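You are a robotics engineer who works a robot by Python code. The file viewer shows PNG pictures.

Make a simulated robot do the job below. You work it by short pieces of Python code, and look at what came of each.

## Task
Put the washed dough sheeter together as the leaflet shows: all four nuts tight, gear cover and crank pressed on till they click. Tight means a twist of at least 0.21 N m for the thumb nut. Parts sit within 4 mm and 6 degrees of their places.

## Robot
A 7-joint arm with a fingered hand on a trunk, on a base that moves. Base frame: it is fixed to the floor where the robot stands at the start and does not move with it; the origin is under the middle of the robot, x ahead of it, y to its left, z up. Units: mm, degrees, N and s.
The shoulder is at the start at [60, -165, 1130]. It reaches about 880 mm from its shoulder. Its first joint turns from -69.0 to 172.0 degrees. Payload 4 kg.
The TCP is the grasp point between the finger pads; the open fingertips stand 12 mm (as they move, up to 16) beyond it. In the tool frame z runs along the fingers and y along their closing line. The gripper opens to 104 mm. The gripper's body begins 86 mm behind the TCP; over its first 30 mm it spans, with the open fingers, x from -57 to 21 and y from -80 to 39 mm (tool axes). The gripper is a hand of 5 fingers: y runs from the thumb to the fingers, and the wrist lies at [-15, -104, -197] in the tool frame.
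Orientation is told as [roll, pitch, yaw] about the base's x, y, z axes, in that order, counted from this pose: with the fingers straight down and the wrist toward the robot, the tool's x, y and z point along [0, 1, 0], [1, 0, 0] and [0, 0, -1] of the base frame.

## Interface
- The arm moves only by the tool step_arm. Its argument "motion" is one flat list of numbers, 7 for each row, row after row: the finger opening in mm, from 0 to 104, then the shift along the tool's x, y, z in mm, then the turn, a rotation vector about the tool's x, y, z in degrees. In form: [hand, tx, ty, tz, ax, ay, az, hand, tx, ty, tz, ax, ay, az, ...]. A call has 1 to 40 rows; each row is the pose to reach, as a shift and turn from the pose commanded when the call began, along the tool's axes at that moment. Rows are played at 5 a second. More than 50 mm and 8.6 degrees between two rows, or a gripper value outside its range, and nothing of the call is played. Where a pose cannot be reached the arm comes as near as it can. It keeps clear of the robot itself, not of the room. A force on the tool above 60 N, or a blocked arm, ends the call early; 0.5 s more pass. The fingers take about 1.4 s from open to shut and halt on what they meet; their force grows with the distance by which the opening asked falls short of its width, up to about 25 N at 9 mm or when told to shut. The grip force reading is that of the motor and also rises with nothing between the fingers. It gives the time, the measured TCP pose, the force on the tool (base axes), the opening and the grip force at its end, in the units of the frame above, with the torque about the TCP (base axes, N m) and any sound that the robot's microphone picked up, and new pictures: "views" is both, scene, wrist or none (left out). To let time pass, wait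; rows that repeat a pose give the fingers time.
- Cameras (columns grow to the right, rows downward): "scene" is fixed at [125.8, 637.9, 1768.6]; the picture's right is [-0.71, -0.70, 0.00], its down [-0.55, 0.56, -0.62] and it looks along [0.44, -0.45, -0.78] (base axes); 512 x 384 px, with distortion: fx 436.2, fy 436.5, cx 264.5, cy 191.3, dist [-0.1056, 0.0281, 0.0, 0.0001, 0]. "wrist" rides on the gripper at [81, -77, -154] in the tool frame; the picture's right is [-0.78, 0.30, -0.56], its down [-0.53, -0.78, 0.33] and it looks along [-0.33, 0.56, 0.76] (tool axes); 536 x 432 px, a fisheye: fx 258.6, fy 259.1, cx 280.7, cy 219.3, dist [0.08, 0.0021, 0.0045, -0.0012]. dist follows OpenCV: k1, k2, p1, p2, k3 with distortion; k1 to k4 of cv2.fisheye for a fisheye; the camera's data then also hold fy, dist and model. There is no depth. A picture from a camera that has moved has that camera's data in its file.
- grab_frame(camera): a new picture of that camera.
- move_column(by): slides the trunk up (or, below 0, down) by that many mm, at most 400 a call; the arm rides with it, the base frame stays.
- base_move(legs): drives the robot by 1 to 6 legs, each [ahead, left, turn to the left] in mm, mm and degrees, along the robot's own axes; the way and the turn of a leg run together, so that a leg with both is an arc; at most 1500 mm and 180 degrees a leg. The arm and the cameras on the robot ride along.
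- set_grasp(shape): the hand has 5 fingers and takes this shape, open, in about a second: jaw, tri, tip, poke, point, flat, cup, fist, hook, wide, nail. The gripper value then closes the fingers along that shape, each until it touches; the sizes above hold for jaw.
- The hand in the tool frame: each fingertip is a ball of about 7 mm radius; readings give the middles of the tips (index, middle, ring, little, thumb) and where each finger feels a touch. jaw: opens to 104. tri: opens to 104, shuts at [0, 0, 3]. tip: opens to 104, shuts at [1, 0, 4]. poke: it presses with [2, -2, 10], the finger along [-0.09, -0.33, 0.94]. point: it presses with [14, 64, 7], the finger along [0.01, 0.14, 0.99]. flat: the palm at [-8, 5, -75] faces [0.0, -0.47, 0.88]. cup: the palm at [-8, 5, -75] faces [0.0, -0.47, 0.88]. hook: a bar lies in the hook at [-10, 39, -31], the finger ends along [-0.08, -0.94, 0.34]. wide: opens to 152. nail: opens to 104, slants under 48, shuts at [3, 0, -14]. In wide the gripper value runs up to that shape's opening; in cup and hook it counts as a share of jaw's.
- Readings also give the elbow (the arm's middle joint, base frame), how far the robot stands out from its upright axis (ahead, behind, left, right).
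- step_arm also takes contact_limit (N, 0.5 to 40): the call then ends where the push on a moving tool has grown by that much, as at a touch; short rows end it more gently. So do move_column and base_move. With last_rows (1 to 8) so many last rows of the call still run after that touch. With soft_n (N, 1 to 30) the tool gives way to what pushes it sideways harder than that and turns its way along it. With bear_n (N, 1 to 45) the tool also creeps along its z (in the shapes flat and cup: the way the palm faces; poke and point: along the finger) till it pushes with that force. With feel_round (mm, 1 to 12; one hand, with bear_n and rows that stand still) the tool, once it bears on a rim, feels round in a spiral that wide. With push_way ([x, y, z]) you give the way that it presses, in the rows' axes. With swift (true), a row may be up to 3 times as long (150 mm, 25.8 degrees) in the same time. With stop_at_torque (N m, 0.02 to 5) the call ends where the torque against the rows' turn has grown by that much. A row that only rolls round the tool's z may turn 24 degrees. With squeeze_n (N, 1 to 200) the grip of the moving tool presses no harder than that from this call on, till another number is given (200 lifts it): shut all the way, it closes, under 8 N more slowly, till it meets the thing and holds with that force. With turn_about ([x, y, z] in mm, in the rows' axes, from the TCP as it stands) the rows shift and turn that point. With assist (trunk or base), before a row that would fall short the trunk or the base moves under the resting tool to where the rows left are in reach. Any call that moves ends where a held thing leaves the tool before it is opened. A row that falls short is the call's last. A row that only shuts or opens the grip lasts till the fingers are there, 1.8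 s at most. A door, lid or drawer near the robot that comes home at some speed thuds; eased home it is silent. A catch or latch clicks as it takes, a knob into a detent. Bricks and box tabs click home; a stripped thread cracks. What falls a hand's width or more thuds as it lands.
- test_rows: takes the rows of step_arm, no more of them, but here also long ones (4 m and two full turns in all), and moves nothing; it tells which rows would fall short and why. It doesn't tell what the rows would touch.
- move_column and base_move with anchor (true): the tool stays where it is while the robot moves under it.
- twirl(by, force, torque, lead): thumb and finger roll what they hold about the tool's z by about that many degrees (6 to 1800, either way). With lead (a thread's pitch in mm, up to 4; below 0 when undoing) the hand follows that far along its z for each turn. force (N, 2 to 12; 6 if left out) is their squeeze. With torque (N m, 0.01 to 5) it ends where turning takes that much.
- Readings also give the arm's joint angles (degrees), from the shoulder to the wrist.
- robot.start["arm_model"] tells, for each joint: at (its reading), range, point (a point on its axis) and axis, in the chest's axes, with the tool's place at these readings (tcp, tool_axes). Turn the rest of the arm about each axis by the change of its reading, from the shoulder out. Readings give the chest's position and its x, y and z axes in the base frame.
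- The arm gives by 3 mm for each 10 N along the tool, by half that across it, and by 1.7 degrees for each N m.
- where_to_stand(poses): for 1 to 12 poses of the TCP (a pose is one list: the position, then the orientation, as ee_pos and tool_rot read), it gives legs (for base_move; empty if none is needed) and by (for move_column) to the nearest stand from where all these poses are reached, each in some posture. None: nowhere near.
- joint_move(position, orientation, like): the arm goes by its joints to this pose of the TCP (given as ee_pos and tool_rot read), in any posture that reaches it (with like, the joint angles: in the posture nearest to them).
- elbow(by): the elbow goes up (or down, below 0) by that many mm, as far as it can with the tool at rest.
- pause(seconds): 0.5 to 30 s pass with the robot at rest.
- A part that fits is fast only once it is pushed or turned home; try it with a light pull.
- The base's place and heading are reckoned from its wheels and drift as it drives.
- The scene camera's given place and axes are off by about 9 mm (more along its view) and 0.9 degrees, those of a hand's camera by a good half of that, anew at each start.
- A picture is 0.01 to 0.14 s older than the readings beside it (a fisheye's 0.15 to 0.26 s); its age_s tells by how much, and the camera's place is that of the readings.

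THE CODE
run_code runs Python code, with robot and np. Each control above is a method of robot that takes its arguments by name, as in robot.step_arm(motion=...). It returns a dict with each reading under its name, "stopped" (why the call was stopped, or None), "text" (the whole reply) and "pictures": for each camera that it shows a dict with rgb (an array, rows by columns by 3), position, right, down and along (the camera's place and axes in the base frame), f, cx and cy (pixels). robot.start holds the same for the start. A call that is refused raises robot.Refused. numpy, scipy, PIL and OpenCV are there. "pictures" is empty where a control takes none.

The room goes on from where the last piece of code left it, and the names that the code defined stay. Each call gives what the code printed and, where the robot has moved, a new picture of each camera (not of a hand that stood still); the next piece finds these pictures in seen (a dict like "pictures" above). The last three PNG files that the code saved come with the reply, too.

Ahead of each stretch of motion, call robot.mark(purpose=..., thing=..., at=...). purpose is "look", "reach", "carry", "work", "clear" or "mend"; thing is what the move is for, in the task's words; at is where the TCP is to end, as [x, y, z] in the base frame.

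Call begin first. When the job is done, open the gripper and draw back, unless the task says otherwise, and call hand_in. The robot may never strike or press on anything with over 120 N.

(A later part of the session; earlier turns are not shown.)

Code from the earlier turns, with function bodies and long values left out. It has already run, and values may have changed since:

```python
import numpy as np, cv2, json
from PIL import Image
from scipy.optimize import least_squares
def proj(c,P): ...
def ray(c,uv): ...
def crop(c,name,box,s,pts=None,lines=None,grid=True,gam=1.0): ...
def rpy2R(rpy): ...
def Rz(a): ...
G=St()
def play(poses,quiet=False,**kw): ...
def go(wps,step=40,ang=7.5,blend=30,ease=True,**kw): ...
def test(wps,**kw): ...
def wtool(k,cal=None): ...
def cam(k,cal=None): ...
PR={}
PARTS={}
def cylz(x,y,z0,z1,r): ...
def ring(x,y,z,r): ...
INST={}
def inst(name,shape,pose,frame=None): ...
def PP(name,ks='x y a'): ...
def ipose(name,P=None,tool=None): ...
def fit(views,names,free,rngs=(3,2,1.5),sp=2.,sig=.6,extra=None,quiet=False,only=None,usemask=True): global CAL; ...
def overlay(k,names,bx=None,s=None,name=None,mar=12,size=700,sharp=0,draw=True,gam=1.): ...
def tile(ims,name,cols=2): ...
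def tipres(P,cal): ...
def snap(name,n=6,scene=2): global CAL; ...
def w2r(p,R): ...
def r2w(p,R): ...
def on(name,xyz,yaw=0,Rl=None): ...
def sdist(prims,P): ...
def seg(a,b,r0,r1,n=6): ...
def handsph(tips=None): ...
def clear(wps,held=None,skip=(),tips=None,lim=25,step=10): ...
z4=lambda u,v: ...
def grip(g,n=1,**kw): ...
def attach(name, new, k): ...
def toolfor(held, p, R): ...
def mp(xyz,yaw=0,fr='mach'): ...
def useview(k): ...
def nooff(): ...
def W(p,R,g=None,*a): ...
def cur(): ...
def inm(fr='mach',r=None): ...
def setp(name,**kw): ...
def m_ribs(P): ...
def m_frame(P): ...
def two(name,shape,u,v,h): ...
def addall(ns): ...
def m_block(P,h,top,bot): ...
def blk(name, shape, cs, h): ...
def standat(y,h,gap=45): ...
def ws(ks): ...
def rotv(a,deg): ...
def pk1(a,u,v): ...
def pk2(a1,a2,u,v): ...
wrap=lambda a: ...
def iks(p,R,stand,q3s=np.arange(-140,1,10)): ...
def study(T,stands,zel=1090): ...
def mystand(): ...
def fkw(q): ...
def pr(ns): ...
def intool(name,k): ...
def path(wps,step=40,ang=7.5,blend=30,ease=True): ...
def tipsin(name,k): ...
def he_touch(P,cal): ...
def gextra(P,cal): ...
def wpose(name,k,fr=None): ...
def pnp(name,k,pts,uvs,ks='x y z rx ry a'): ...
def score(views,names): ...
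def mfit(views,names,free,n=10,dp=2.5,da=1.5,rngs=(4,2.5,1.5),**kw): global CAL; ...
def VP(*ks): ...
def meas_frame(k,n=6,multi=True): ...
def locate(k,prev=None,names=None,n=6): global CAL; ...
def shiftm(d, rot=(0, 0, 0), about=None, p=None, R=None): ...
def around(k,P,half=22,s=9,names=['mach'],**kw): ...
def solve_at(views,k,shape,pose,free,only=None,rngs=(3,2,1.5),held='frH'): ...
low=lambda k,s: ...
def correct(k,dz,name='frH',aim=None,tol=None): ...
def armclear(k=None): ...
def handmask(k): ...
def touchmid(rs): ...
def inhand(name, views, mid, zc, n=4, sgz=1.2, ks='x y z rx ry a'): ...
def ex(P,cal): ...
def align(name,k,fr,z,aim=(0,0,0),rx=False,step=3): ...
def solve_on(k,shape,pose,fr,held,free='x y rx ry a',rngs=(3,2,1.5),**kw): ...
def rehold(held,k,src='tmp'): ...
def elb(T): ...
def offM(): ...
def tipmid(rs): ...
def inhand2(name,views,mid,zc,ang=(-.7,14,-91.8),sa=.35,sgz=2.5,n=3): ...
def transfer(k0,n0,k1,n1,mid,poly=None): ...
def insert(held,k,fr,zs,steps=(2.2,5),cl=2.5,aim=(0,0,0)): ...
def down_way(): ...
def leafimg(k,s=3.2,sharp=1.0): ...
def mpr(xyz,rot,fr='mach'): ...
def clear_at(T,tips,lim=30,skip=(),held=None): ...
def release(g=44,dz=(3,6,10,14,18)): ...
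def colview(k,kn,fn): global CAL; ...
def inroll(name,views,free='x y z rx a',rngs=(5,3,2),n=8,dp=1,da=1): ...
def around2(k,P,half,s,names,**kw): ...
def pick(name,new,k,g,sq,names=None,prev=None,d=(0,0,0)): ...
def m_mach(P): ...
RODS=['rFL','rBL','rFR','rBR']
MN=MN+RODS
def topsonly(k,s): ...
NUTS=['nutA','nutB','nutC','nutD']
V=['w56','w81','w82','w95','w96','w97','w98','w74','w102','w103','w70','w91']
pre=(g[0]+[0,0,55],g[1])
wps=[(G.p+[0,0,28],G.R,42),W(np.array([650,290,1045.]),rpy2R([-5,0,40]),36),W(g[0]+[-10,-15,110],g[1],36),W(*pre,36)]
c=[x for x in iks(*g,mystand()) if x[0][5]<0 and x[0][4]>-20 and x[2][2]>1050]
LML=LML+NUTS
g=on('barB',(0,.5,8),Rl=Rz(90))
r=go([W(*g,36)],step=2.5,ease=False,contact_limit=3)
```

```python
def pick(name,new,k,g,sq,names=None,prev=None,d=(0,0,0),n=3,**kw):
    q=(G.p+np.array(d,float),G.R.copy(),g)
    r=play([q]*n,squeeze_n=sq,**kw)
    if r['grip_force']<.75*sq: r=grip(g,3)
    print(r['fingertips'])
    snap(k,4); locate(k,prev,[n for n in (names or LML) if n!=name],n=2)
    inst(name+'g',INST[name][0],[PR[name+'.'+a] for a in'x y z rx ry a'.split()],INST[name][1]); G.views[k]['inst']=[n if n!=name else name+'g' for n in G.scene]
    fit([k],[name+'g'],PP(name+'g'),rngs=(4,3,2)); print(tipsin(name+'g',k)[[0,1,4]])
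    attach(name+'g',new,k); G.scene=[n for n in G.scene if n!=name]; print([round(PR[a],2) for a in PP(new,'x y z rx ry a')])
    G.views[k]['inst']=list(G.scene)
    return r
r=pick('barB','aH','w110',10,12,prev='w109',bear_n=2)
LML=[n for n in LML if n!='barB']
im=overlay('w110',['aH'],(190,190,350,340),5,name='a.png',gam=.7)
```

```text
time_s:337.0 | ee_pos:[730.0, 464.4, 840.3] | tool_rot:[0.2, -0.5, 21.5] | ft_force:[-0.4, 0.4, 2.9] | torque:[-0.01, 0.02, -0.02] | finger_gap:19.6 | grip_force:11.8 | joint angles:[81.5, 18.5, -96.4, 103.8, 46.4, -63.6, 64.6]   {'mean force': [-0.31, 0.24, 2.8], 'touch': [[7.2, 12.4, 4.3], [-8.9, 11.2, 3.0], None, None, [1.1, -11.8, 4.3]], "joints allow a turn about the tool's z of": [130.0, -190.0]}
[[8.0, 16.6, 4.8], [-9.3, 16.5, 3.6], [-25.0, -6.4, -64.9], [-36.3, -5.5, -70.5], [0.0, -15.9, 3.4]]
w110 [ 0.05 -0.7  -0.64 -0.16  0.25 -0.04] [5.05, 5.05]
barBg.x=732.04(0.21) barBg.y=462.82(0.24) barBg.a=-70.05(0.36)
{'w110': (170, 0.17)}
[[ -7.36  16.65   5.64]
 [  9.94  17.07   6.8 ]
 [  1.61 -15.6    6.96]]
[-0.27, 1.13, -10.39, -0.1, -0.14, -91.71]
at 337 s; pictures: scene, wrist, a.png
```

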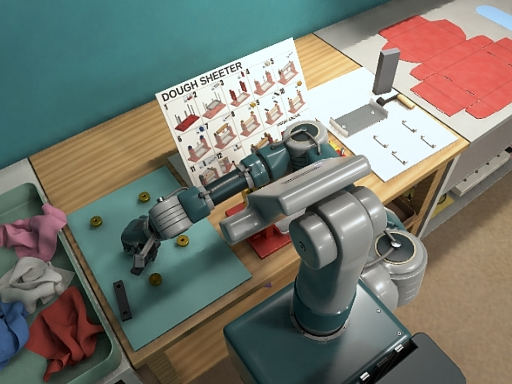

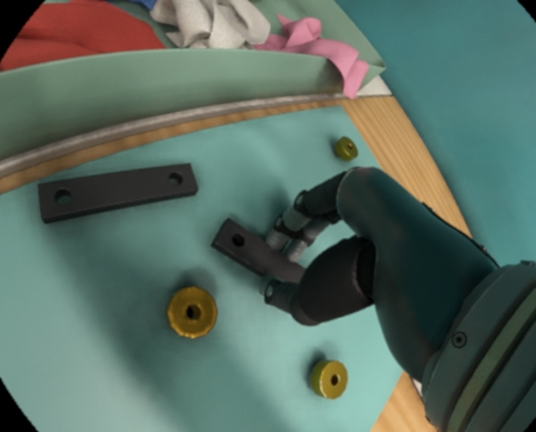

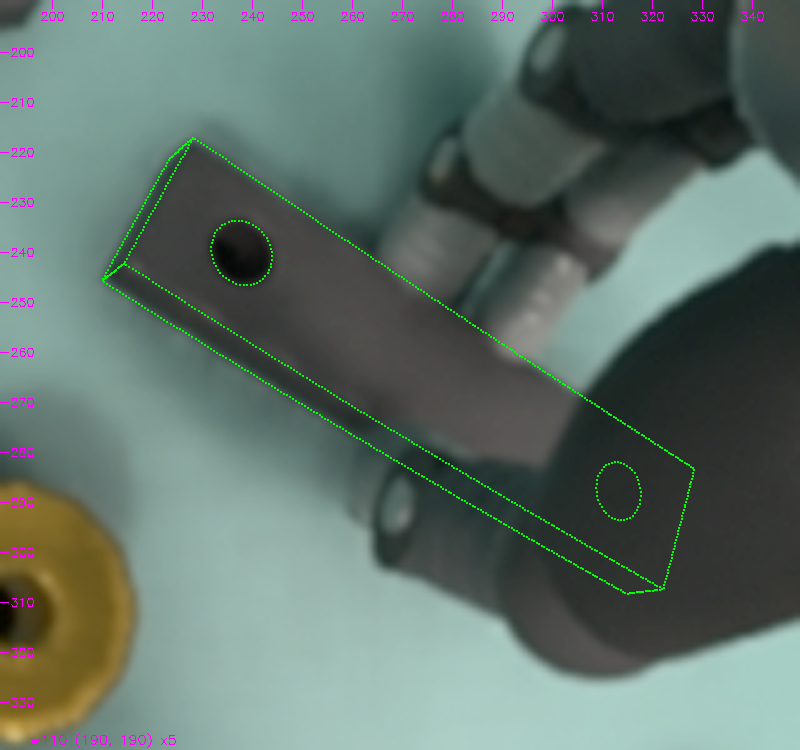

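```python
def rodpair():
    for n,a,b_ in(('pL','rFL','rBL'),('pR','rFR','rBR')):
        p=np.array([PR[a+'.x'],PR[a+'.y']]); q=np.array([PR[b_+'.x'],PR[b_+'.y']]); d=q-p
        inst(n,'none',[*(p+q)/2,0,0,0,np.degrees(np.arctan2(d[1],d[0]))],'mach'); print(n,(p+q)/2,np.linalg.norm(d),PR[n+'.a'])
rodpair()
robot.mark(purpose='carry',thing='first black bar',at=list(map(float,W(*toolfor('aH',*mp((0,0,152),0,'pL')))[0])))
r=go([(G.p+[0,0,40],G.R,10)],step=9,ease=False)
snap('w111',4); locate('w111','w110',LML,n=2)
sv=[PR[a] for a in PP('aH','x y z rx ry a')]
im=overlay('w111',['aH'],(190,190,350,340),5,name='a.png',gam=.7)
```

```text
pL [  0.93 110.18] 72.43334294344956 0.06537268982764897
pR [   0.78 -111.23] 72.44618438885654 0.054378663928248416
time_s:339.0 | ee_pos:[731.8, 464.9, 877.7] | tool_rot:[0.2, -0.5, 21.5] | ft_force:[-0.8, -0.4, -1.0] | torque:[-0.01, 0.01, 0.0] | finger_gap:17.7 | grip_force:12.3 | joint angles:[84.7, 18.8, -93.4, 105.2, 50.9, -66.6, 63.1]   {'touch': [[7.6, 11.2, 4.0], [-8.8, 11.0, 4.5], None, None, [0.0, -10.7, 2.8]], "joints allow a turn about the tool's z of": [140.0, -190.0]}
w111 [-0.61 -0.58 -0.12 -0.19  0.26 -0.05] [5.24, 5.24]
at 339 s; pictures: scene, wrist, a.png
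```

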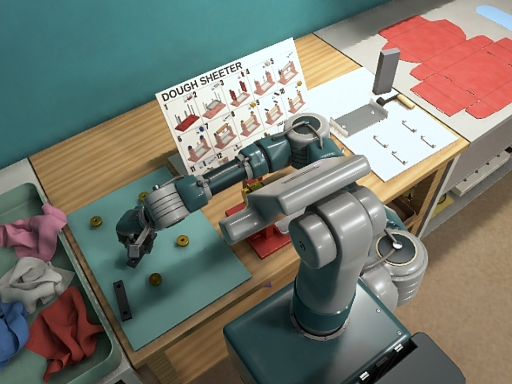

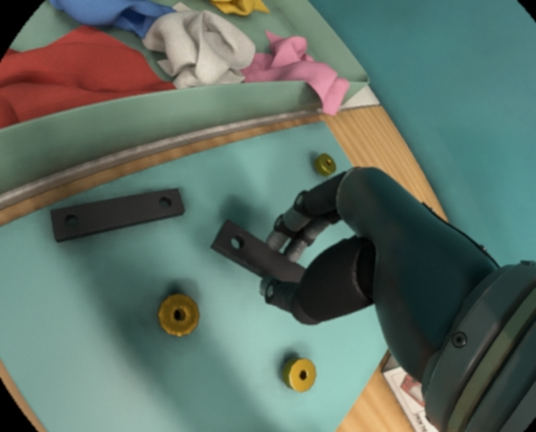

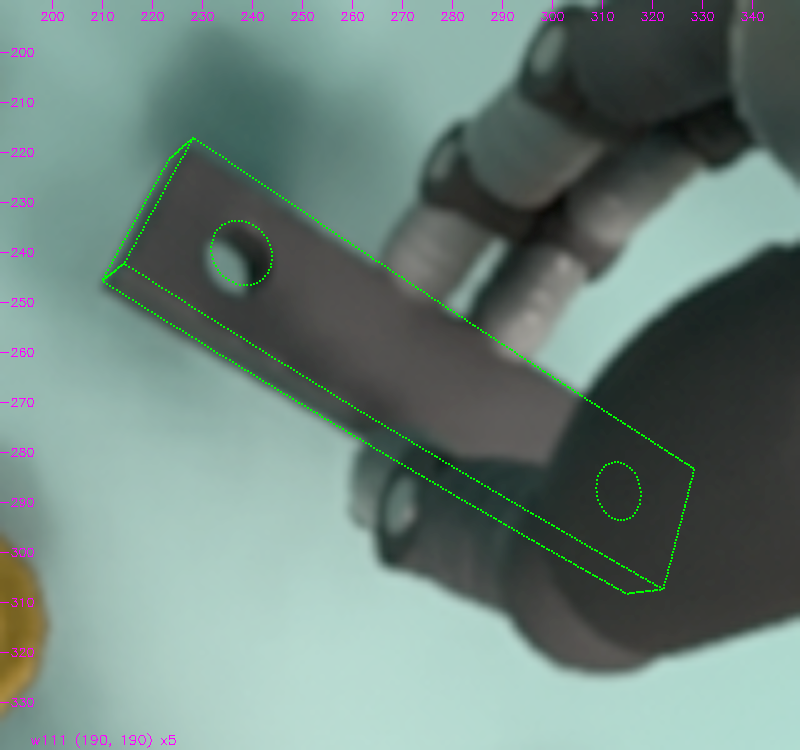

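```python
rs=[G.views[k]['r'] for k in('w111',)]; print(touchmid(rs),tipmid(rs))
inhand2('aH',['w111'],tipmid(rs)-.5,6.5,ang=(0,0,-91),sa=2.5,n=5,sgz=1.2)
print(wpose('aH','w111','tab'),tipsin('aH','w111')[[0,1,4]])
tile([overlay('w111',['aH'],(200,205,310,300),7,sharp=1,gam=.55,draw=d) for d in(True,False)],'a.png')
```

```text
0.20000000000000018 0.3250000000000002
aH.x=-0.43(0.32) aH.y=0.79(0.50) aH.z=-10.67(0.59) aH.rx=-1.92(1.55) aH.ry=-0.57(1.59) aH.a=-90.67(0.81)
{'w111': (164, 0.17)}
scores [np.float32(4.57), np.float32(4.56), np.float32(4.56), np.float32(4.55), np.float32(4.55)]
[732.36 463.23  38.3   -1.75  -0.46 -69.05] [[ -7.35  16.73   6.51]
 [  9.96  16.8    7.54]
 [  1.04 -15.7    6.74]]
at 339 s; pictures: a.png
```

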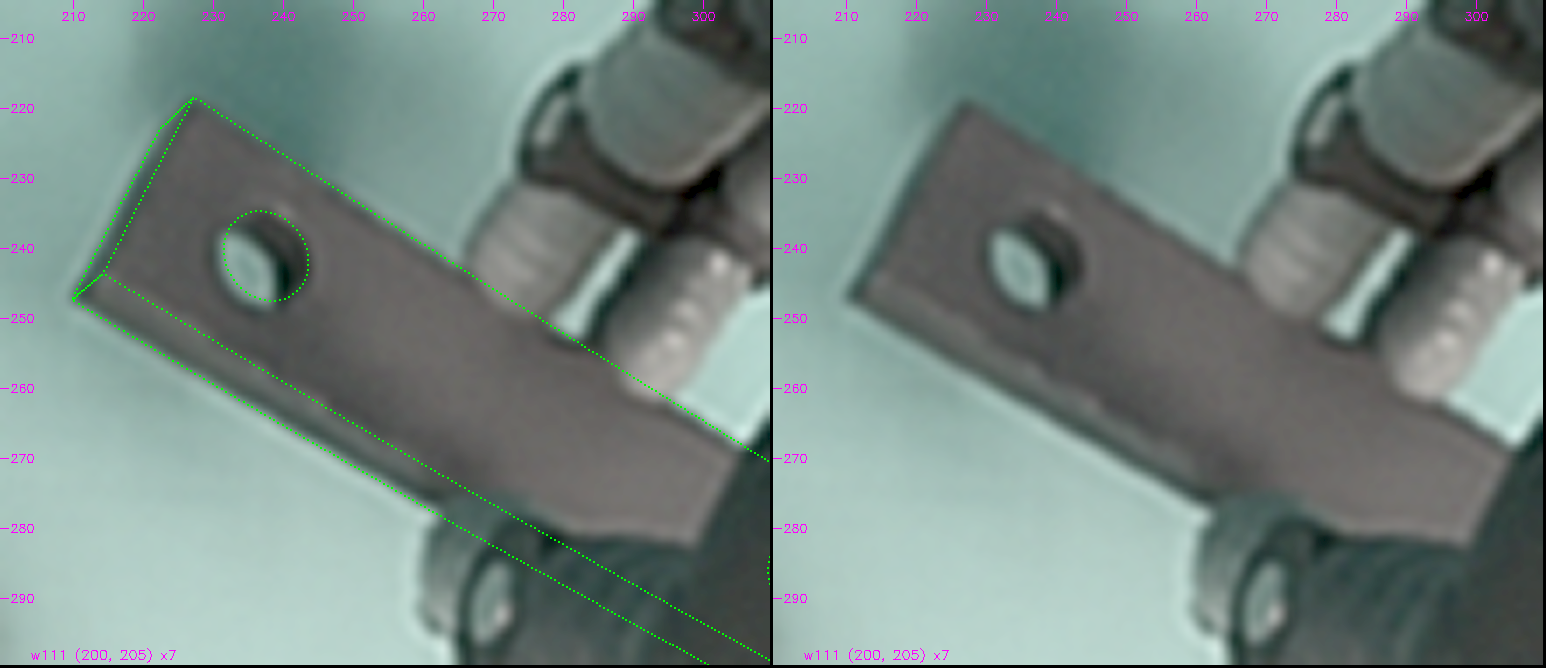

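```python
G.off=(np.array([.3,1.,0.]),np.eye(3))
setp('aH',rx=-2.0,ry=0)
a=toolfor('aH',*mp((0,0,205),0,'pL')); b_=toolfor('aH',*mp((0,0,185),0,'pL'))
m=toolfor('aH',*mp((40,110,190),-25,'pL'))
wps=[(G.p+[0,0,50],G.R,10),W(*m),W(*a),W(*b_)]
clear(wps,held='aH',lim=18); test(wps)
r=go(wps,step=30)
snap('w112',6); locate('w112','w99',n=6)
print(wpose('aH','w112','pL'))
rs=[G.views[k]['r'] for k in('w111','w112')]; print(touchmid(rs),tipmid(rs))
inhand2('aH',['w112'],tipmid(rs)-.5,6.8,ang=(-2,0,-90.7),sa=1.5,n=5,sgz=1.2)
print(wpose('aH','w112','pL'),tipsin('aH','w112')[[0,1,4]])
tile([overlay('w112',['aH','frL']+RODS,(190,205,330,325),5,sharp=1,gam=.6,draw=d) for d in(True,False)],'a.png')
```

```text
clearance {'rFL/held': (11.2, '40/40'), 'rBL/held': (11.2, '40/40')}
every row is in reach
fingertips at the last pose, as now bent (base frame): [[597.0, 222.0, 1025.0], [613.0, 219.0, 1025.0], [625.0, 194.0, 1095.0], [636.0, 190.0, 1099.0], [599.0, 189.0, 1026.0]]
time_s:342.5 | ee_pos:[600.3, 205.9, 1028.8] | tool_rot:[0.0, -1.8, 79.6] | ft_force:[-0.3, 0.4, -0.3] | torque:[0.0, 0.03, -0.01] | finger_gap:17.6 | grip_force:11.3 | joint angles:[88.5, 65.8, -71.3, 112.2, 121.7, -77.0, -41.8]   {'touch': [[8.9, 10.8, 3.9], [-9.1, 10.6, 4.5], None, None, [-0.2, -11.2, 3.4]], "joints allow a turn about the tool's z of": [210.0, -140.0]}
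w112 [ 0.28  0.35  0.43 -0.02  0.08  0.05] [4.71, 4.7, 4.7, 4.65, 3.92, 3.68]
[  0.34   1.75 183.8   -0.25   0.06   0.3 ]
-0.02499999999999991 0.3250000000000002
aH.x=-0.38(0.29) aH.y=0.67(0.41) aH.z=-11.16(0.57) aH.rx=-1.27(1.07) aH.ry=-0.11(1.13) aH.a=-90.20(0.61)
{'w112': (174, 0.18)}
scores [np.float32(5.01), np.float32(5.01), np.float32(5.0), np.float32(5.0), np.float32(5.0)]
[  0.46   1.82 183.31   0.48  -0.06   0.76] [[ -7.37  16.81   6.75]
 [  9.93  16.74   7.92]
 [  0.74 -15.69   7.42]]
at 342 s; pictures: scene, wrist, a.png
```

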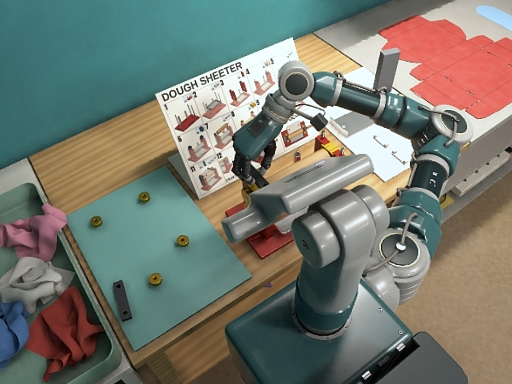

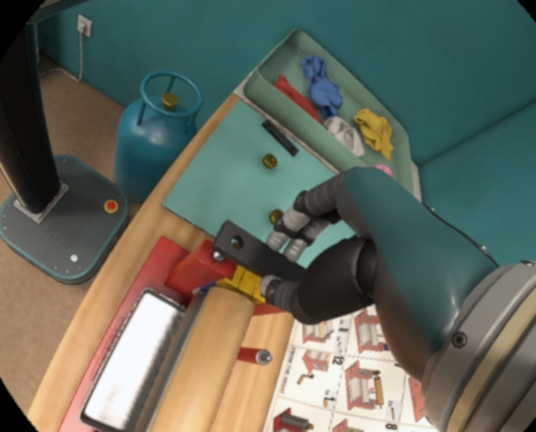

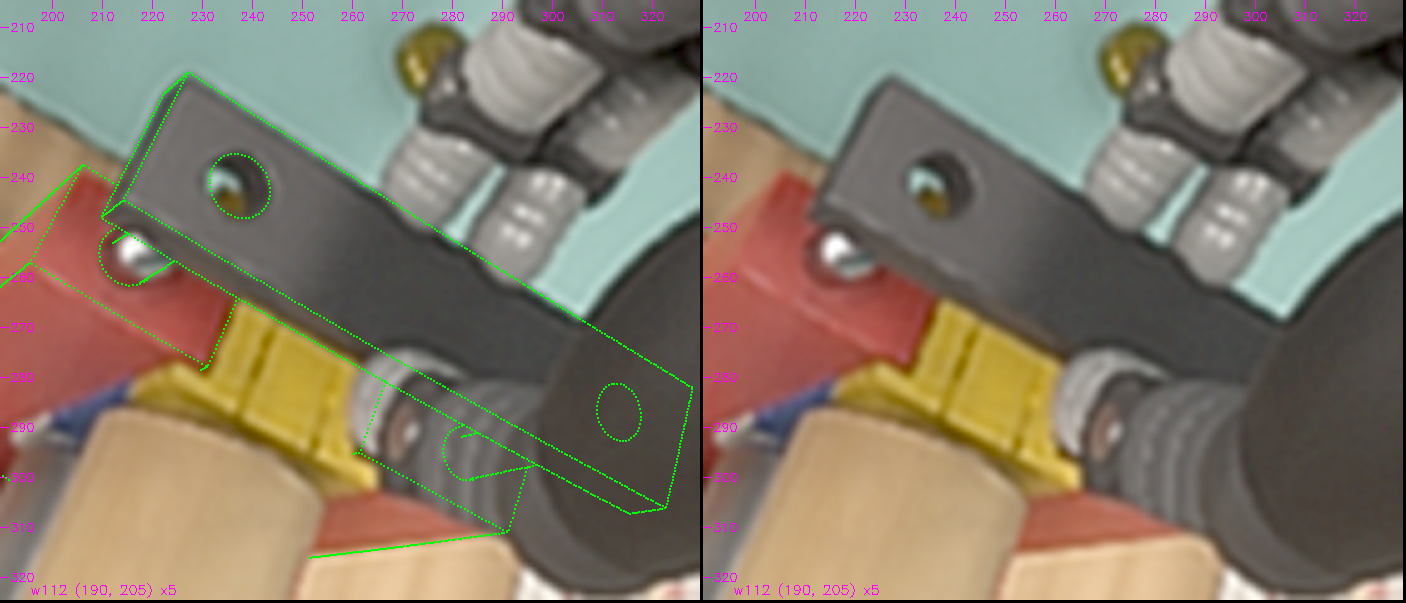

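```python
setp('aH',rx=-1.6,a=-90.4)
r=align('aH','w112','pL',178.5,step=3)
snap('w113',6); locate('w113','w112',n=3); print(wpose('aH','w113','pL'))
tile([overlay('w113',['aH','frL']+RODS,(200,210,280,290),9,sharp=1,gam=.6,draw=d) for d in(True,False)],'a.png')
```

```text
offset [ 0.99  2.7  -1.2 ] [-0.23  0.11  0.3 ]
time_s:343.1 | ee_pos:[601.5, 203.1, 1024.5] | tool_rot:[0.1, -1.9, 79.0] | ft_force:[0.7, 0.0, -0.2] | torque:[0.03, 0.0, 0.0] | finger_gap:17.6 | grip_force:12.2 | joint angles:[87.8, 66.3, -71.4, 112.5, 121.3, -76.5, -41.9]   {'touch': [[8.4, 11.0, 4.3], [-9.0, 11.9, 4.3], None, None, [0.2, -10.9, 3.0]], "joints allow a turn about the tool's z of": [210.0, -140.0]}
w113 [ 0.04  1.03  0.49 -0.16  0.08  0.51] [4.77, 4.76, 4.33]
[  1.04   0.07 179.23   0.06   0.05   0.42]
at 343 s; pictures: scene, wrist, a.png
```

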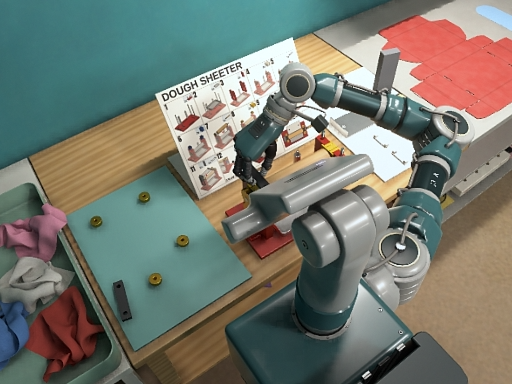

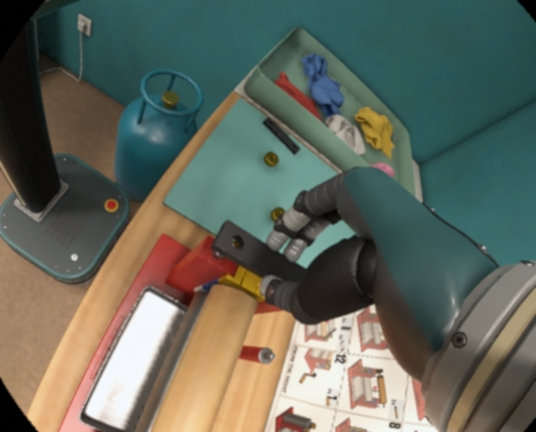

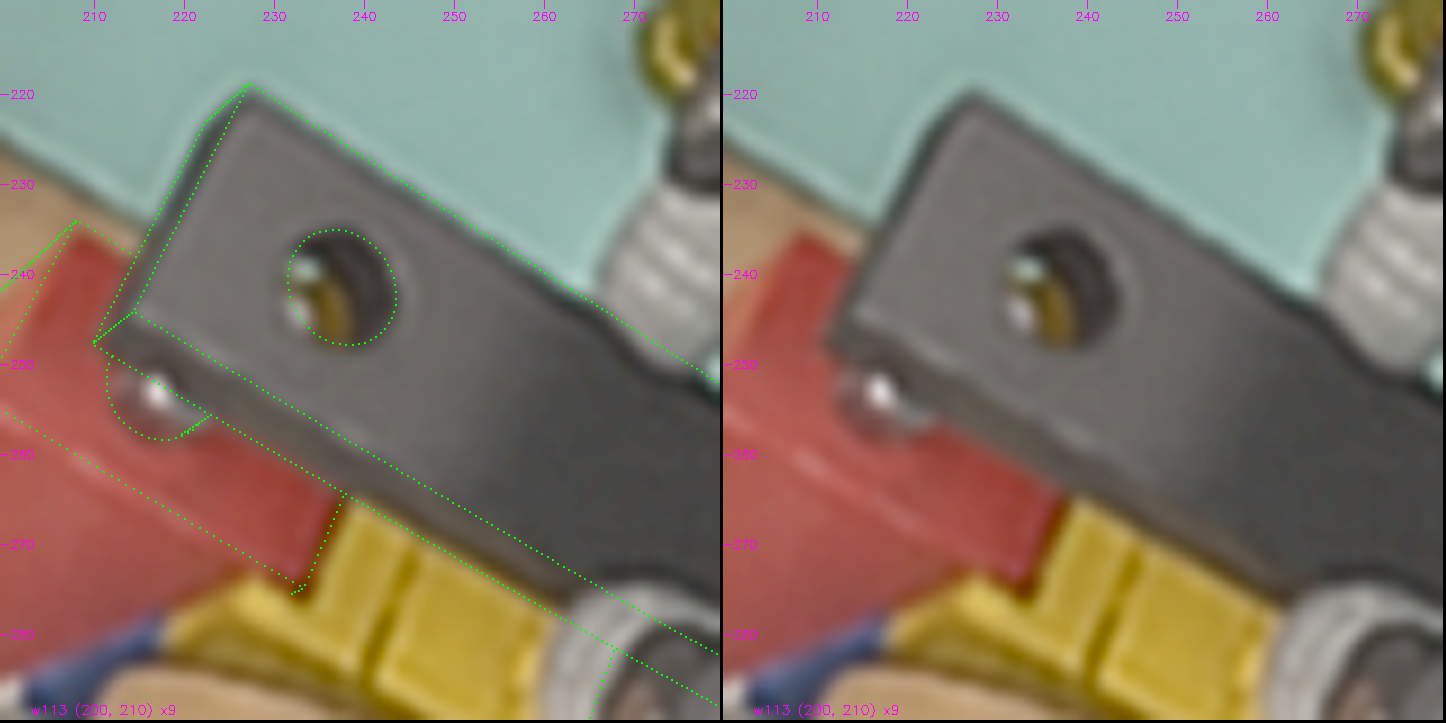

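```python
r=insert('aH','w113','pL',(178,170,153.5),cl=2.5,aim=(0,0,0),steps=(1.6,4))
snap('w114',4); locate('w114','w113',n=3); print(wpose('aH','w114','pL'))
tile([overlay('w114',['aH','frL']+RODS,(200,200,320,310),6,sharp=1,gam=.6,draw=d) for d in(True,False)],'a.png')
```

```text
offset [ 2.03  2.56 -0.47] [-0.16  0.14  0.72]
time_s:345.9 | ee_pos:[599.8, 201.1, 999.1] | tool_rot:[-0.3, -1.7, 78.7] | ft_force:[-0.3, 0.6, 0.9] | torque:[-0.01, -0.02, 0.03] | finger_gap:18.6 | grip_force:12.0 | joint angles:[84.9, 67.6, -72.2, 114.1, 119.1, -73.6, -43.2]   {'touch': [[8.3, 12.7, 3.5], [-10.1, 11.8, 2.3], None, None, [-0.4, -9.3, 3.4]], "joints allow a turn about the tool's z of": [190.0, -150.0]}
[  0.98  -3.95 165.15  -0.3   -1.7   90.03]
w114 [ 0.18  1.47  0.65 -0.13  0.02 -0.05] [4.8, 4.28, 3.7]
[ -0.53  -1.45 154.14  -0.08  -0.43  -0.48]
at 346 s; pictures: scene, wrist, a.png
```

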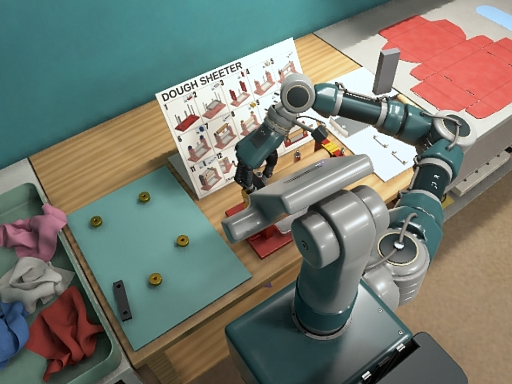

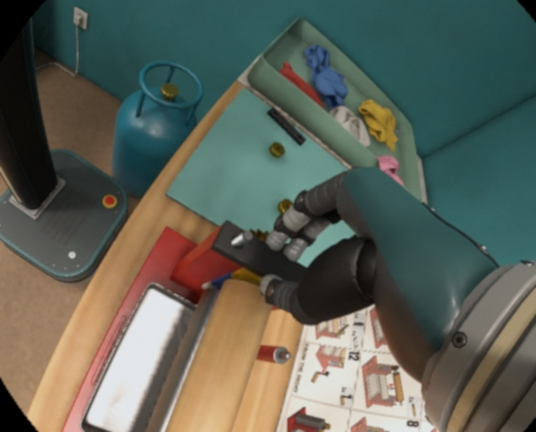

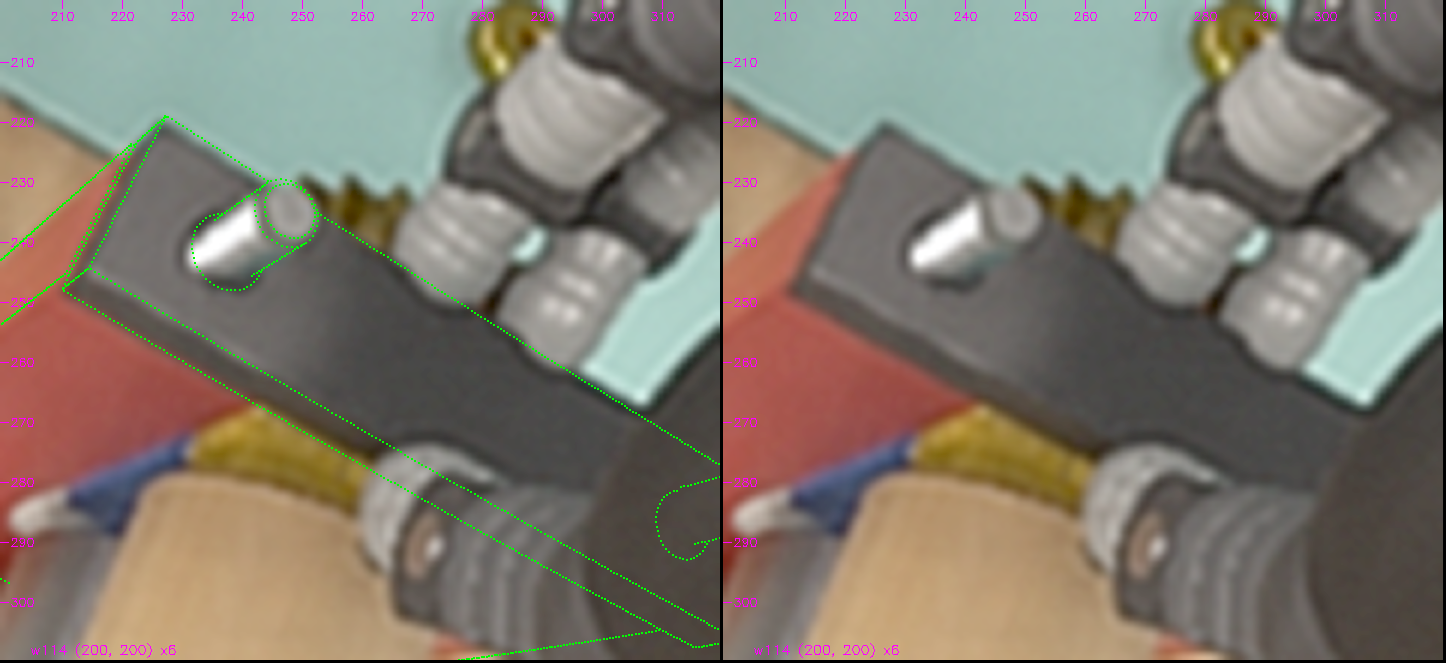

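```python
robot.mark(purpose='clear',thing='first black bar',at=list(map(float,G.p+[0,0,50])))
r=release(36,(-1,0,4,10,18,26))
G.scene=[n for n in G.scene if n!='aH']; inst('barL','bar',[0,0,151.6,0,0,0],'pL'); G.scene.append('barL')
snap('w115',4); locate('w115','w114',n=2); fit(['w115'],['barL'],PP('barL','x y z a'))
tile([overlay('w115',['barL','frL']+RODS,(185,215,325,325),5,sharp=1,gam=.6,draw=d) for d in(True,False)],'a.png')
nooff()
g=on('barA',(0,0,11.5),Rl=Rz(90)); pre=(g[0]+[0,0,55],g[1])
wps=[(G.p+[0,0,22],G.R,36),W(np.array([630,340,1040.]),g[1],36),W(g[0]+[-5,-25,110],g[1],36),W(*pre,36)]
test(wps+[W(*g,36)]); clear(wps+[W(*g,36)],lim=25)
c=[x for x in iks(*g,mystand()) if x[0][5]<0 and x[0][4]>-20 and x[2][2]>1030]
for x in c: print(np.round(x[0]).astype(int).tolist(),round(x[1]),np.round(x[2]).astype(int).tolist())
```

```text
time_s:348.3 | ee_pos:[599.7, 203.4, 1024.5] | tool_rot:[-0.3, -1.7, 78.6] | ft_force:[0.1, -0.4, -0.8] | torque:[0.01, 0.0, -0.02] | finger_gap:36.4 | grip_force:0.1 | joint angles:[87.2, 66.7, -70.3, 113.2, 120.6, -76.5, -41.1]   {"joints allow a turn about the tool's z of": [210.0, -140.0]}
w115 [ 1.12  0.47 -3.52 -0.16  0.02 -0.03] [4.82, 4.78]
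barL.x=0.44(0.73) barL.y=-0.51(0.90) barL.z=150.89(1.81) barL.a=0.32(0.33)
{'w115': (125, 0.2)}
every row is in reach
fingertips at the last pose, as now bent (base frame): [[677.0, 599.0, 833.0], [693.0, 592.0, 833.0], [696.0, 557.0, 893.0], [706.0, 552.0, 899.0], [666.0, 548.0, 834.0]]
clearance {'gmat/fing': (0.6, '51/51'), 'gmat/thumb': (0.4, '51/51'), 'barA/fing': (6.8, '51/51'), 'barA/thumb': (7.4, '51/51')}
[111, -5, -130, 95, 101, -13, 16] 17 [562, 235, 1239]
[103, 1, -120, 95, 89, -24, 19] 24 [571, 200, 1193]
[94, 5, -110, 95, 81, -34, 17] 28 [572, 176, 1145]
[85, 8, -100, 95, 75, -44, 14] 31 [568, 164, 1095]
[76, 8, -90, 95, 70, -53, 10] 31 [559, 161, 1047]
at 348 s; pictures: scene, wrist, a.png
```

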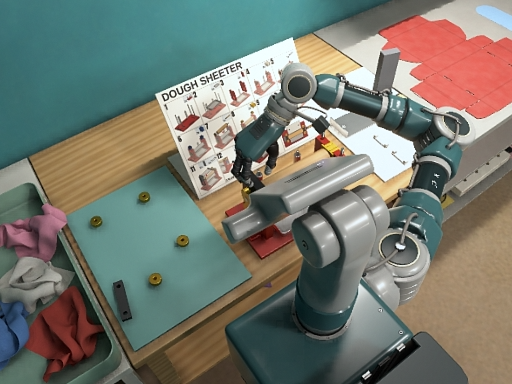

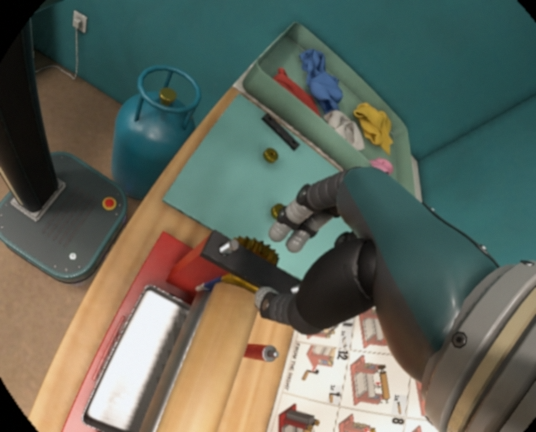

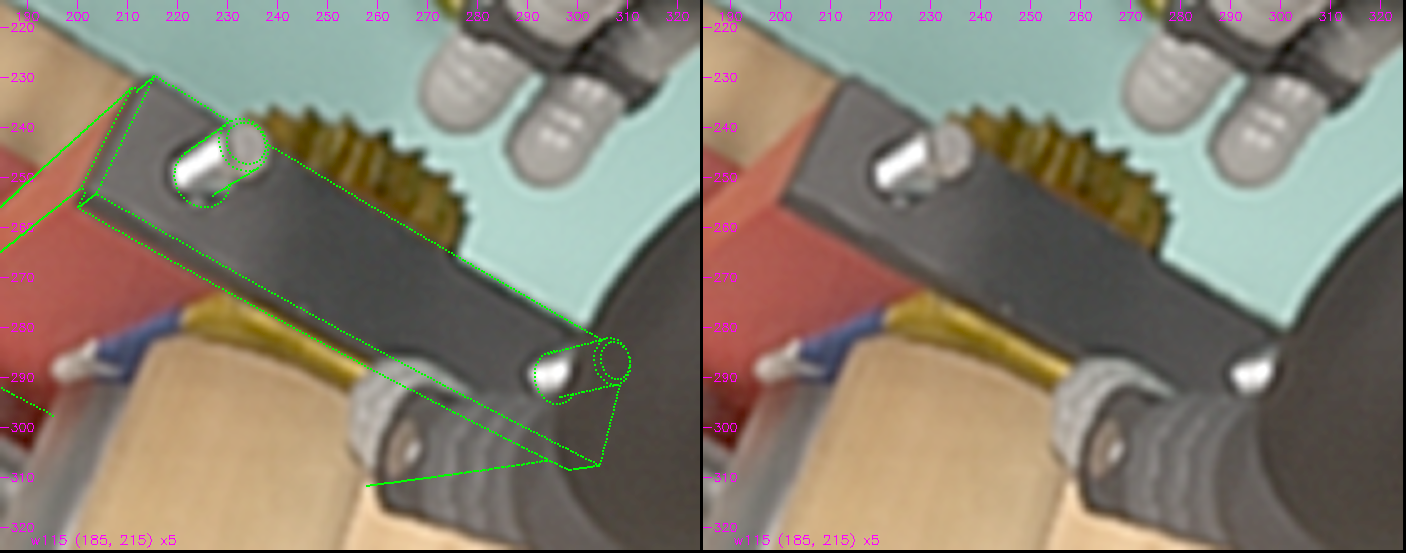

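```python
setp('barL',x=0,y=-.2,z=151.5); MN=MN+['barL']
robot.mark(purpose='reach',thing='second black bar',at=list(map(float,W(*g)[0])))
r=go(wps,step=40); print(r['elbow'],armclear())
snap('w116',6); locate('w116',None,LML,n=8)
fit(['w116'],['barA'],PP('barA'),rngs=(2,1.5))
im=overlay('w116',['barA','gmat']+NUTS,(60,60,480,420),2.4,name='a.png')
```

```text
time_s:351.4 | ee_pos:[675.0, 575.1, 892.0] | tool_rot:[0.0, 0.4, 68.4] | ft_force:[-0.2, 0.1, -0.1] | torque:[-0.02, 0.0, 0.0] | finger_gap:36.4 | grip_force:0.1 | joint angles:[86.4, 8.7, -92.2, 97.0, 78.5, -51.7, 12.6]   {"joints allow a turn about the tool's z of": [130.0, -110.0]}
[564.8, 164.4, 1104.5] {'frL': 63, 'woodM': 62, 'yeL': 62, 'rFL': 43, 'rBL': 58, 'barL': 54}
w116 [ 2.94 -0.13  0.77 -0.14  0.05 -0.16] [4.42, 4.42, 4.42, 4.42, 4.4, 4.08, 3.35, 3.3]
barA.x=677.35(0.33) barA.y=569.93(0.18) barA.a=-21.89(0.26)
{'w116': (178, 0.13)}
at 351 s; pictures: scene, wrist, a.png
```

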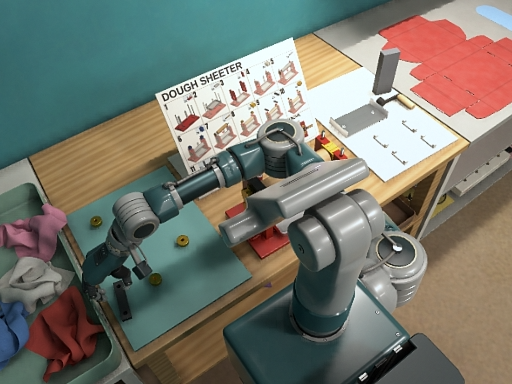

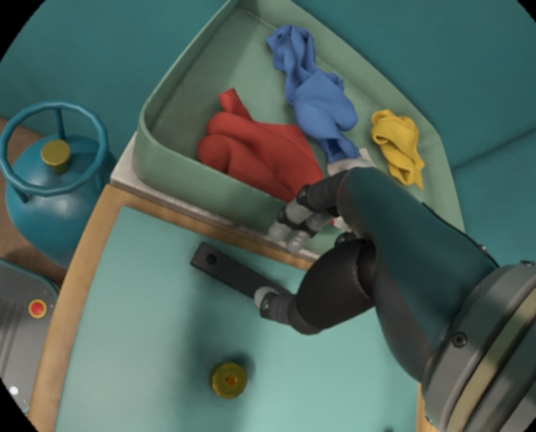

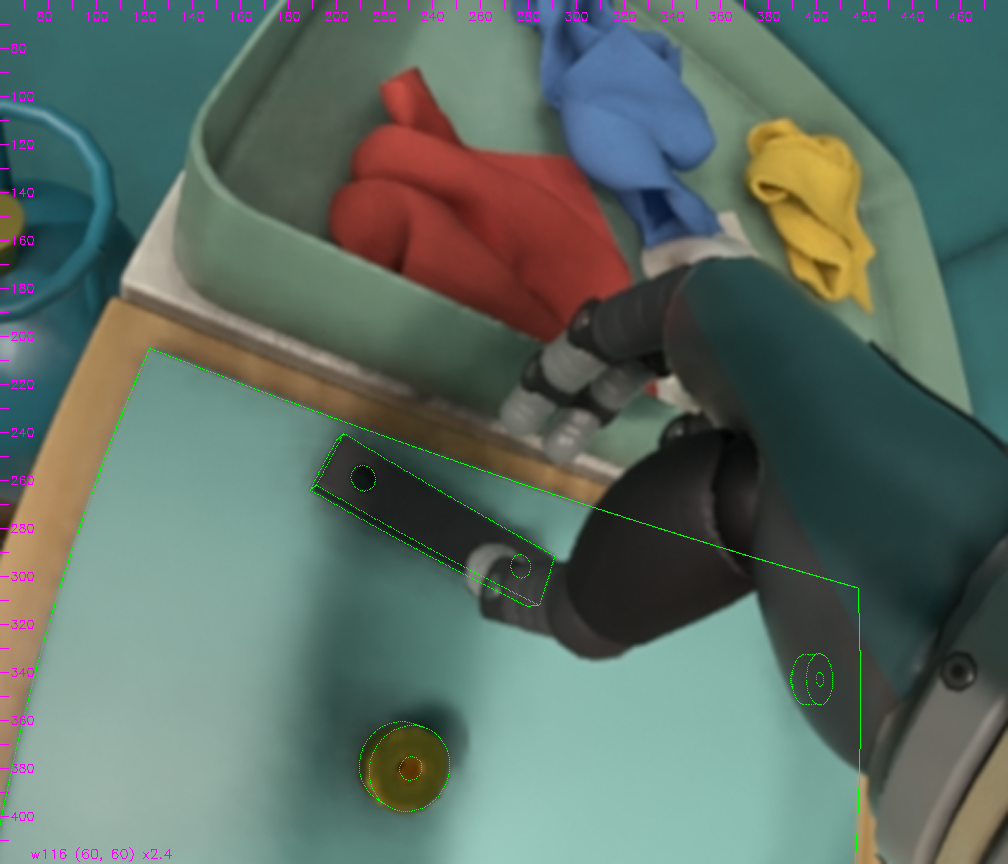

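```python
tile([crop(G.views[k]['rgb'],None,b,3) for k,b in(('w116',(120,110,360,290)),('w109',(20,20,260,200)))],'a.png')
def plane(k,uv1,uv2):
    c=cam(k); d=ray(c,[uv1,uv2]); n=np.cross(d[0],d[1]); n/=np.linalg.norm(n); return n,n@c['position']
def line2(A,B):
    n1,d1=A; n2,d2=B; u=np.cross(n1,n2); u/=np.linalg.norm(u)
    return u,(lambda x:np.linalg.solve(np.array([n1,n2,[1,0,0]]),[d1,d2,x]))
```

```text
at 351 s; pictures: a.png
```

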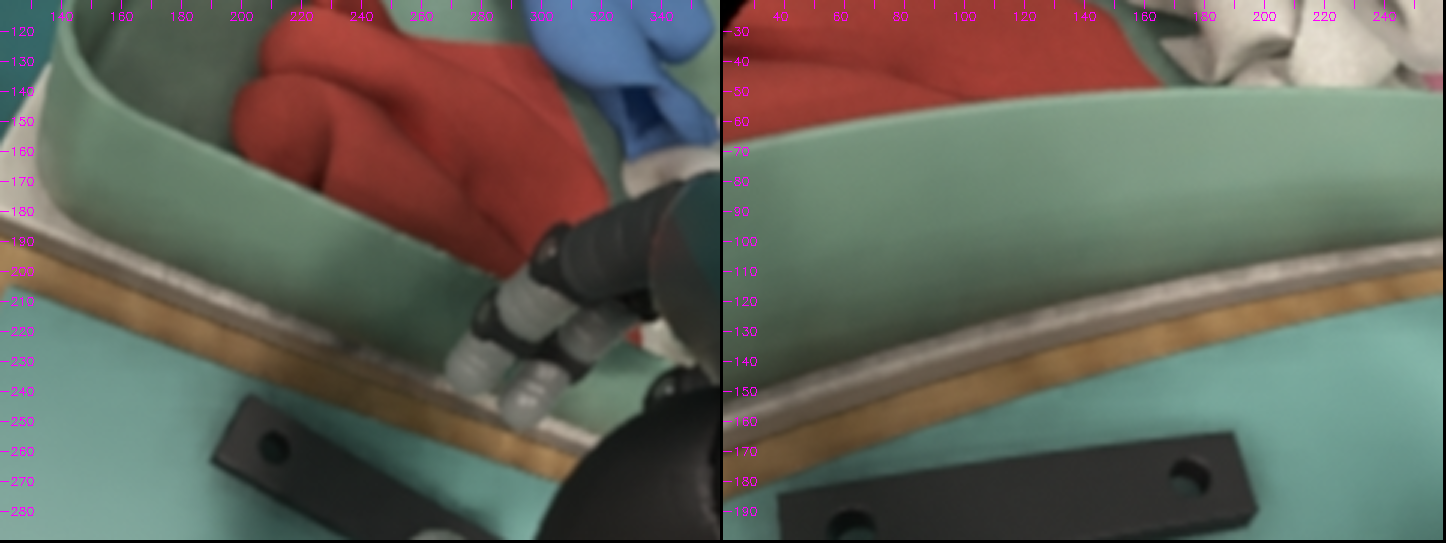

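```python
p,R=ipose('barA')
for nm,A,B in(('rim',plane('w116',(180,155),(285,201)),plane('w109',(30,66),(200,50))),('foot',plane('w116',(160,192),(260,236)),plane('w109',(40,146),(240,101)))):
    u,f=line2(A,B); print(nm,u,[np.round((f(x)-p)@R,1) for x in(660,690,720)])
```

```text
rim [ 0.99 -0.09 -0.08] [array([-39.6,  51.9,  59.5]), array([-10.7,  60.6,  57.2]), array([18.1, 69.4, 54.8])]
foot [ 0.94 -0.29  0.18] [array([-34.9,  40.4,   7.9]), array([-3.7, 43.1, 13.5]), array([27.5, 45.8, 19.2])]
at 351 s; pictures: none, as the robot has not moved
```

```python
pr(PP('gmat','x y a')); print(PR['gl'],PR['gw'])
tile([crop(G.views[k]['rgb'],None,b,2.2) for k,b in(('w81',(0,120,330,300)),('w82',(0,120,330,300)),('w57',(0,0,330,220)),('w97',(0,0,330,260)))],'a.png')
```

```text
gmat.x=754.36 gmat.y=430.60 gmat.a=-9.36
220.10211853003742 154.33226962198242
at 351 s; pictures: a.png
```

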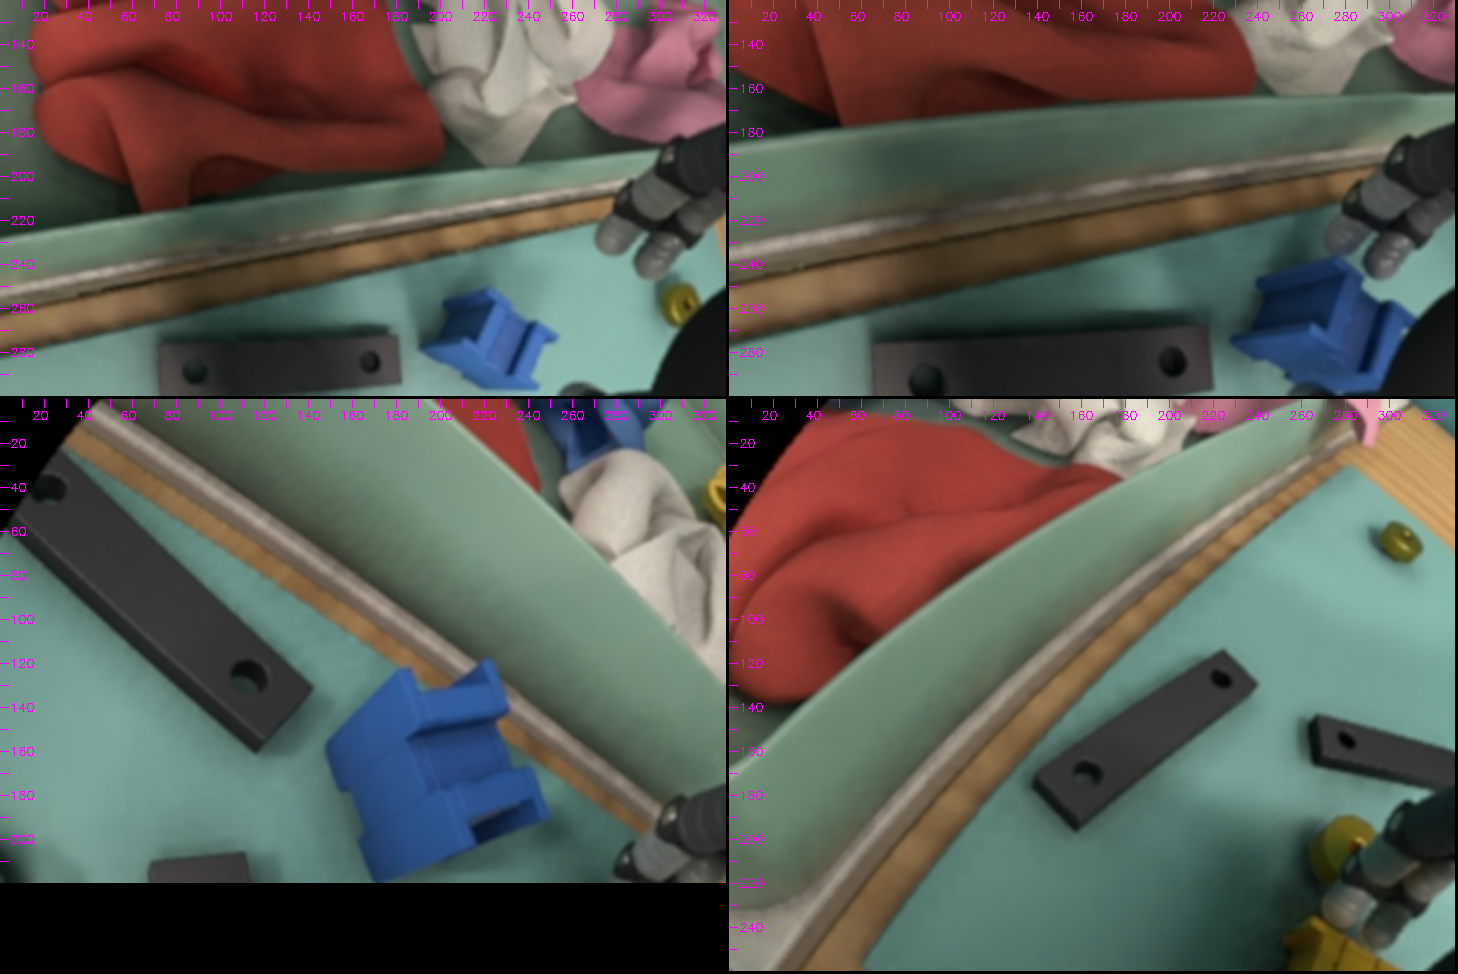

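```python
obs=[('w116',(180,155)),('w116',(285,201)),('w109',(30,66)),('w109',(200,50)),('w81',(10,228)),('w81',(160,203)),('w81',(280,190)),('w82',(10,183.5)),('w82',(200,165)),('w57',(210,8)),('w57',(300,96)),('w97',(20,152)),('w97',(180,36))]
p,R=ipose('barA')
def f(x):
    o=p+R@[0,x[0],x[1]]; u=R@Rz(x[2])@[1,0,0]; r=[]
    for k,uv in obs:
        c=cam(k); d=ray(c,uv)[0]; n=np.cross(u,d); r.append((c['position']-o)@n/np.linalg.norm(n))
    return r
s=least_squares(f,[60,57,12]); print(s.x,np.round(s.fun,1))
print(G.last['fingertips'])
```

```text
[57.49 62.96 12.71] [-0.3  1.  -0.5 -1.8 -0.5  0.9 -0.4  0.   0.2  0.9  0.5  0.  -0.1]
[[8.9, 25.2, 3.7], [-9.0, 24.8, 3.9], [-25.1, -7.4, -56.0], [-36.0, -8.0, -62.0], [0.6, -25.9, 3.6]]
at 351 s; pictures: none, as the robot has not moved
```

```python
im=crop(G.views['w116']['rgb'],None,(255,155,365,265),8,gam=.7); Image.fromarray(im).save('a.png')
def toolpt(k,uv,x=8.5):
    c=cam(k); tp,tR=wtool(k); o=(c['position']-tp)@tR; d=ray(c,uv)[0]@tR; return o+d*(x-o[0])/d[0]
for uv in[(277,232),(286,217),(296,207),(307,197),(322,190),(338,184)]: print(uv,toolpt('w116',uv))
```

```text
(277, 232) [ 8.5  28.46  7.99]
(286, 217) [ 8.5  41.22  1.55]
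(296, 207) [ 8.5  46.49 -9.76]
(307, 197) [  8.5   50.66 -22.09]
(322, 190) [  8.5   47.7  -40.22]
(338, 184) [  8.5   43.38 -57.3 ]
at 351 s; pictures: a.png
```

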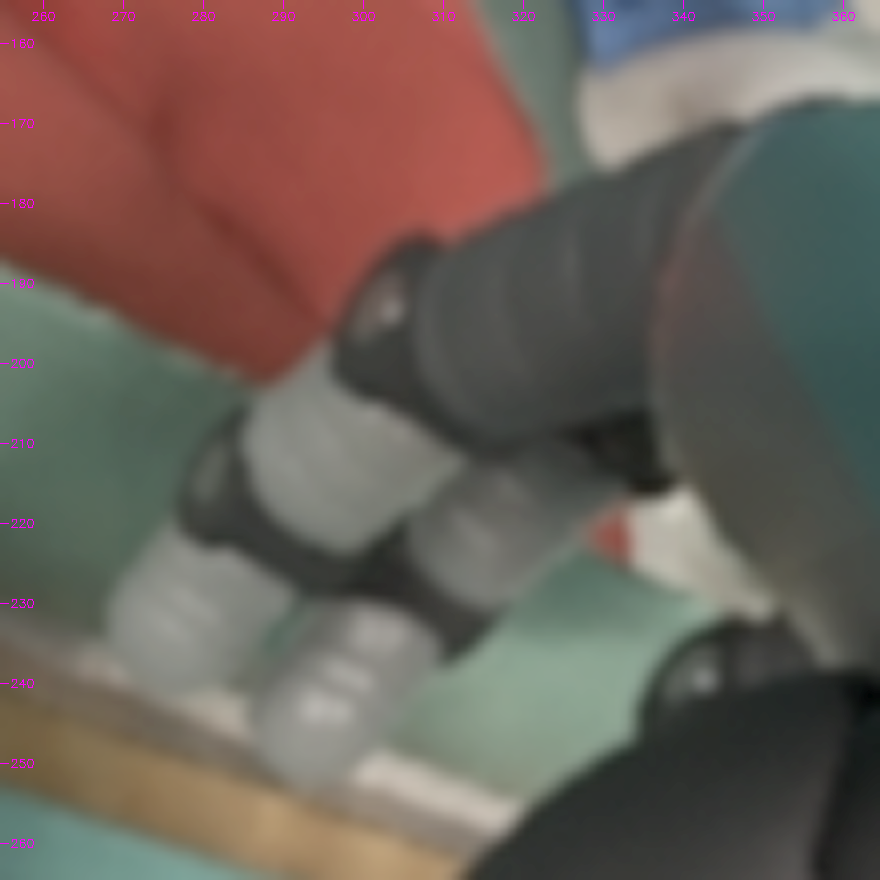

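```python
for x in(14,16,18):
    print(x,[np.round(toolpt('w116',uv,x),1) for uv in[(281,214),(302.5,193)]])
print(toolpt('w116',(276.5,233),8.9),toolpt('w116',(294,245),-9))
c=cam('w116'); tp,tR=wtool('w116'); print(proj(c,tp+np.array(G.last['fingertips'])@tR.T))
```

```text
14 [array([14. , 40.1,  0.6]), array([ 14. ,  49.8, -23.5])]
16 [array([16. , 36.6, -4. ]), array([ 16. ,  46. , -27.4])]
18 [array([18. , 33.1, -8.6]), array([ 18. ,  42.2, -31.3])]
[ 8.9  26.97  7.33] [-9.   25.67  6.04]
[[278.33 233.47]
 [295.28 245.21]
 [360.24 276.58]
 [378.65 283.09]
 [266.12 298.03]]
at 351 s; pictures: none, as the robot has not moved
```

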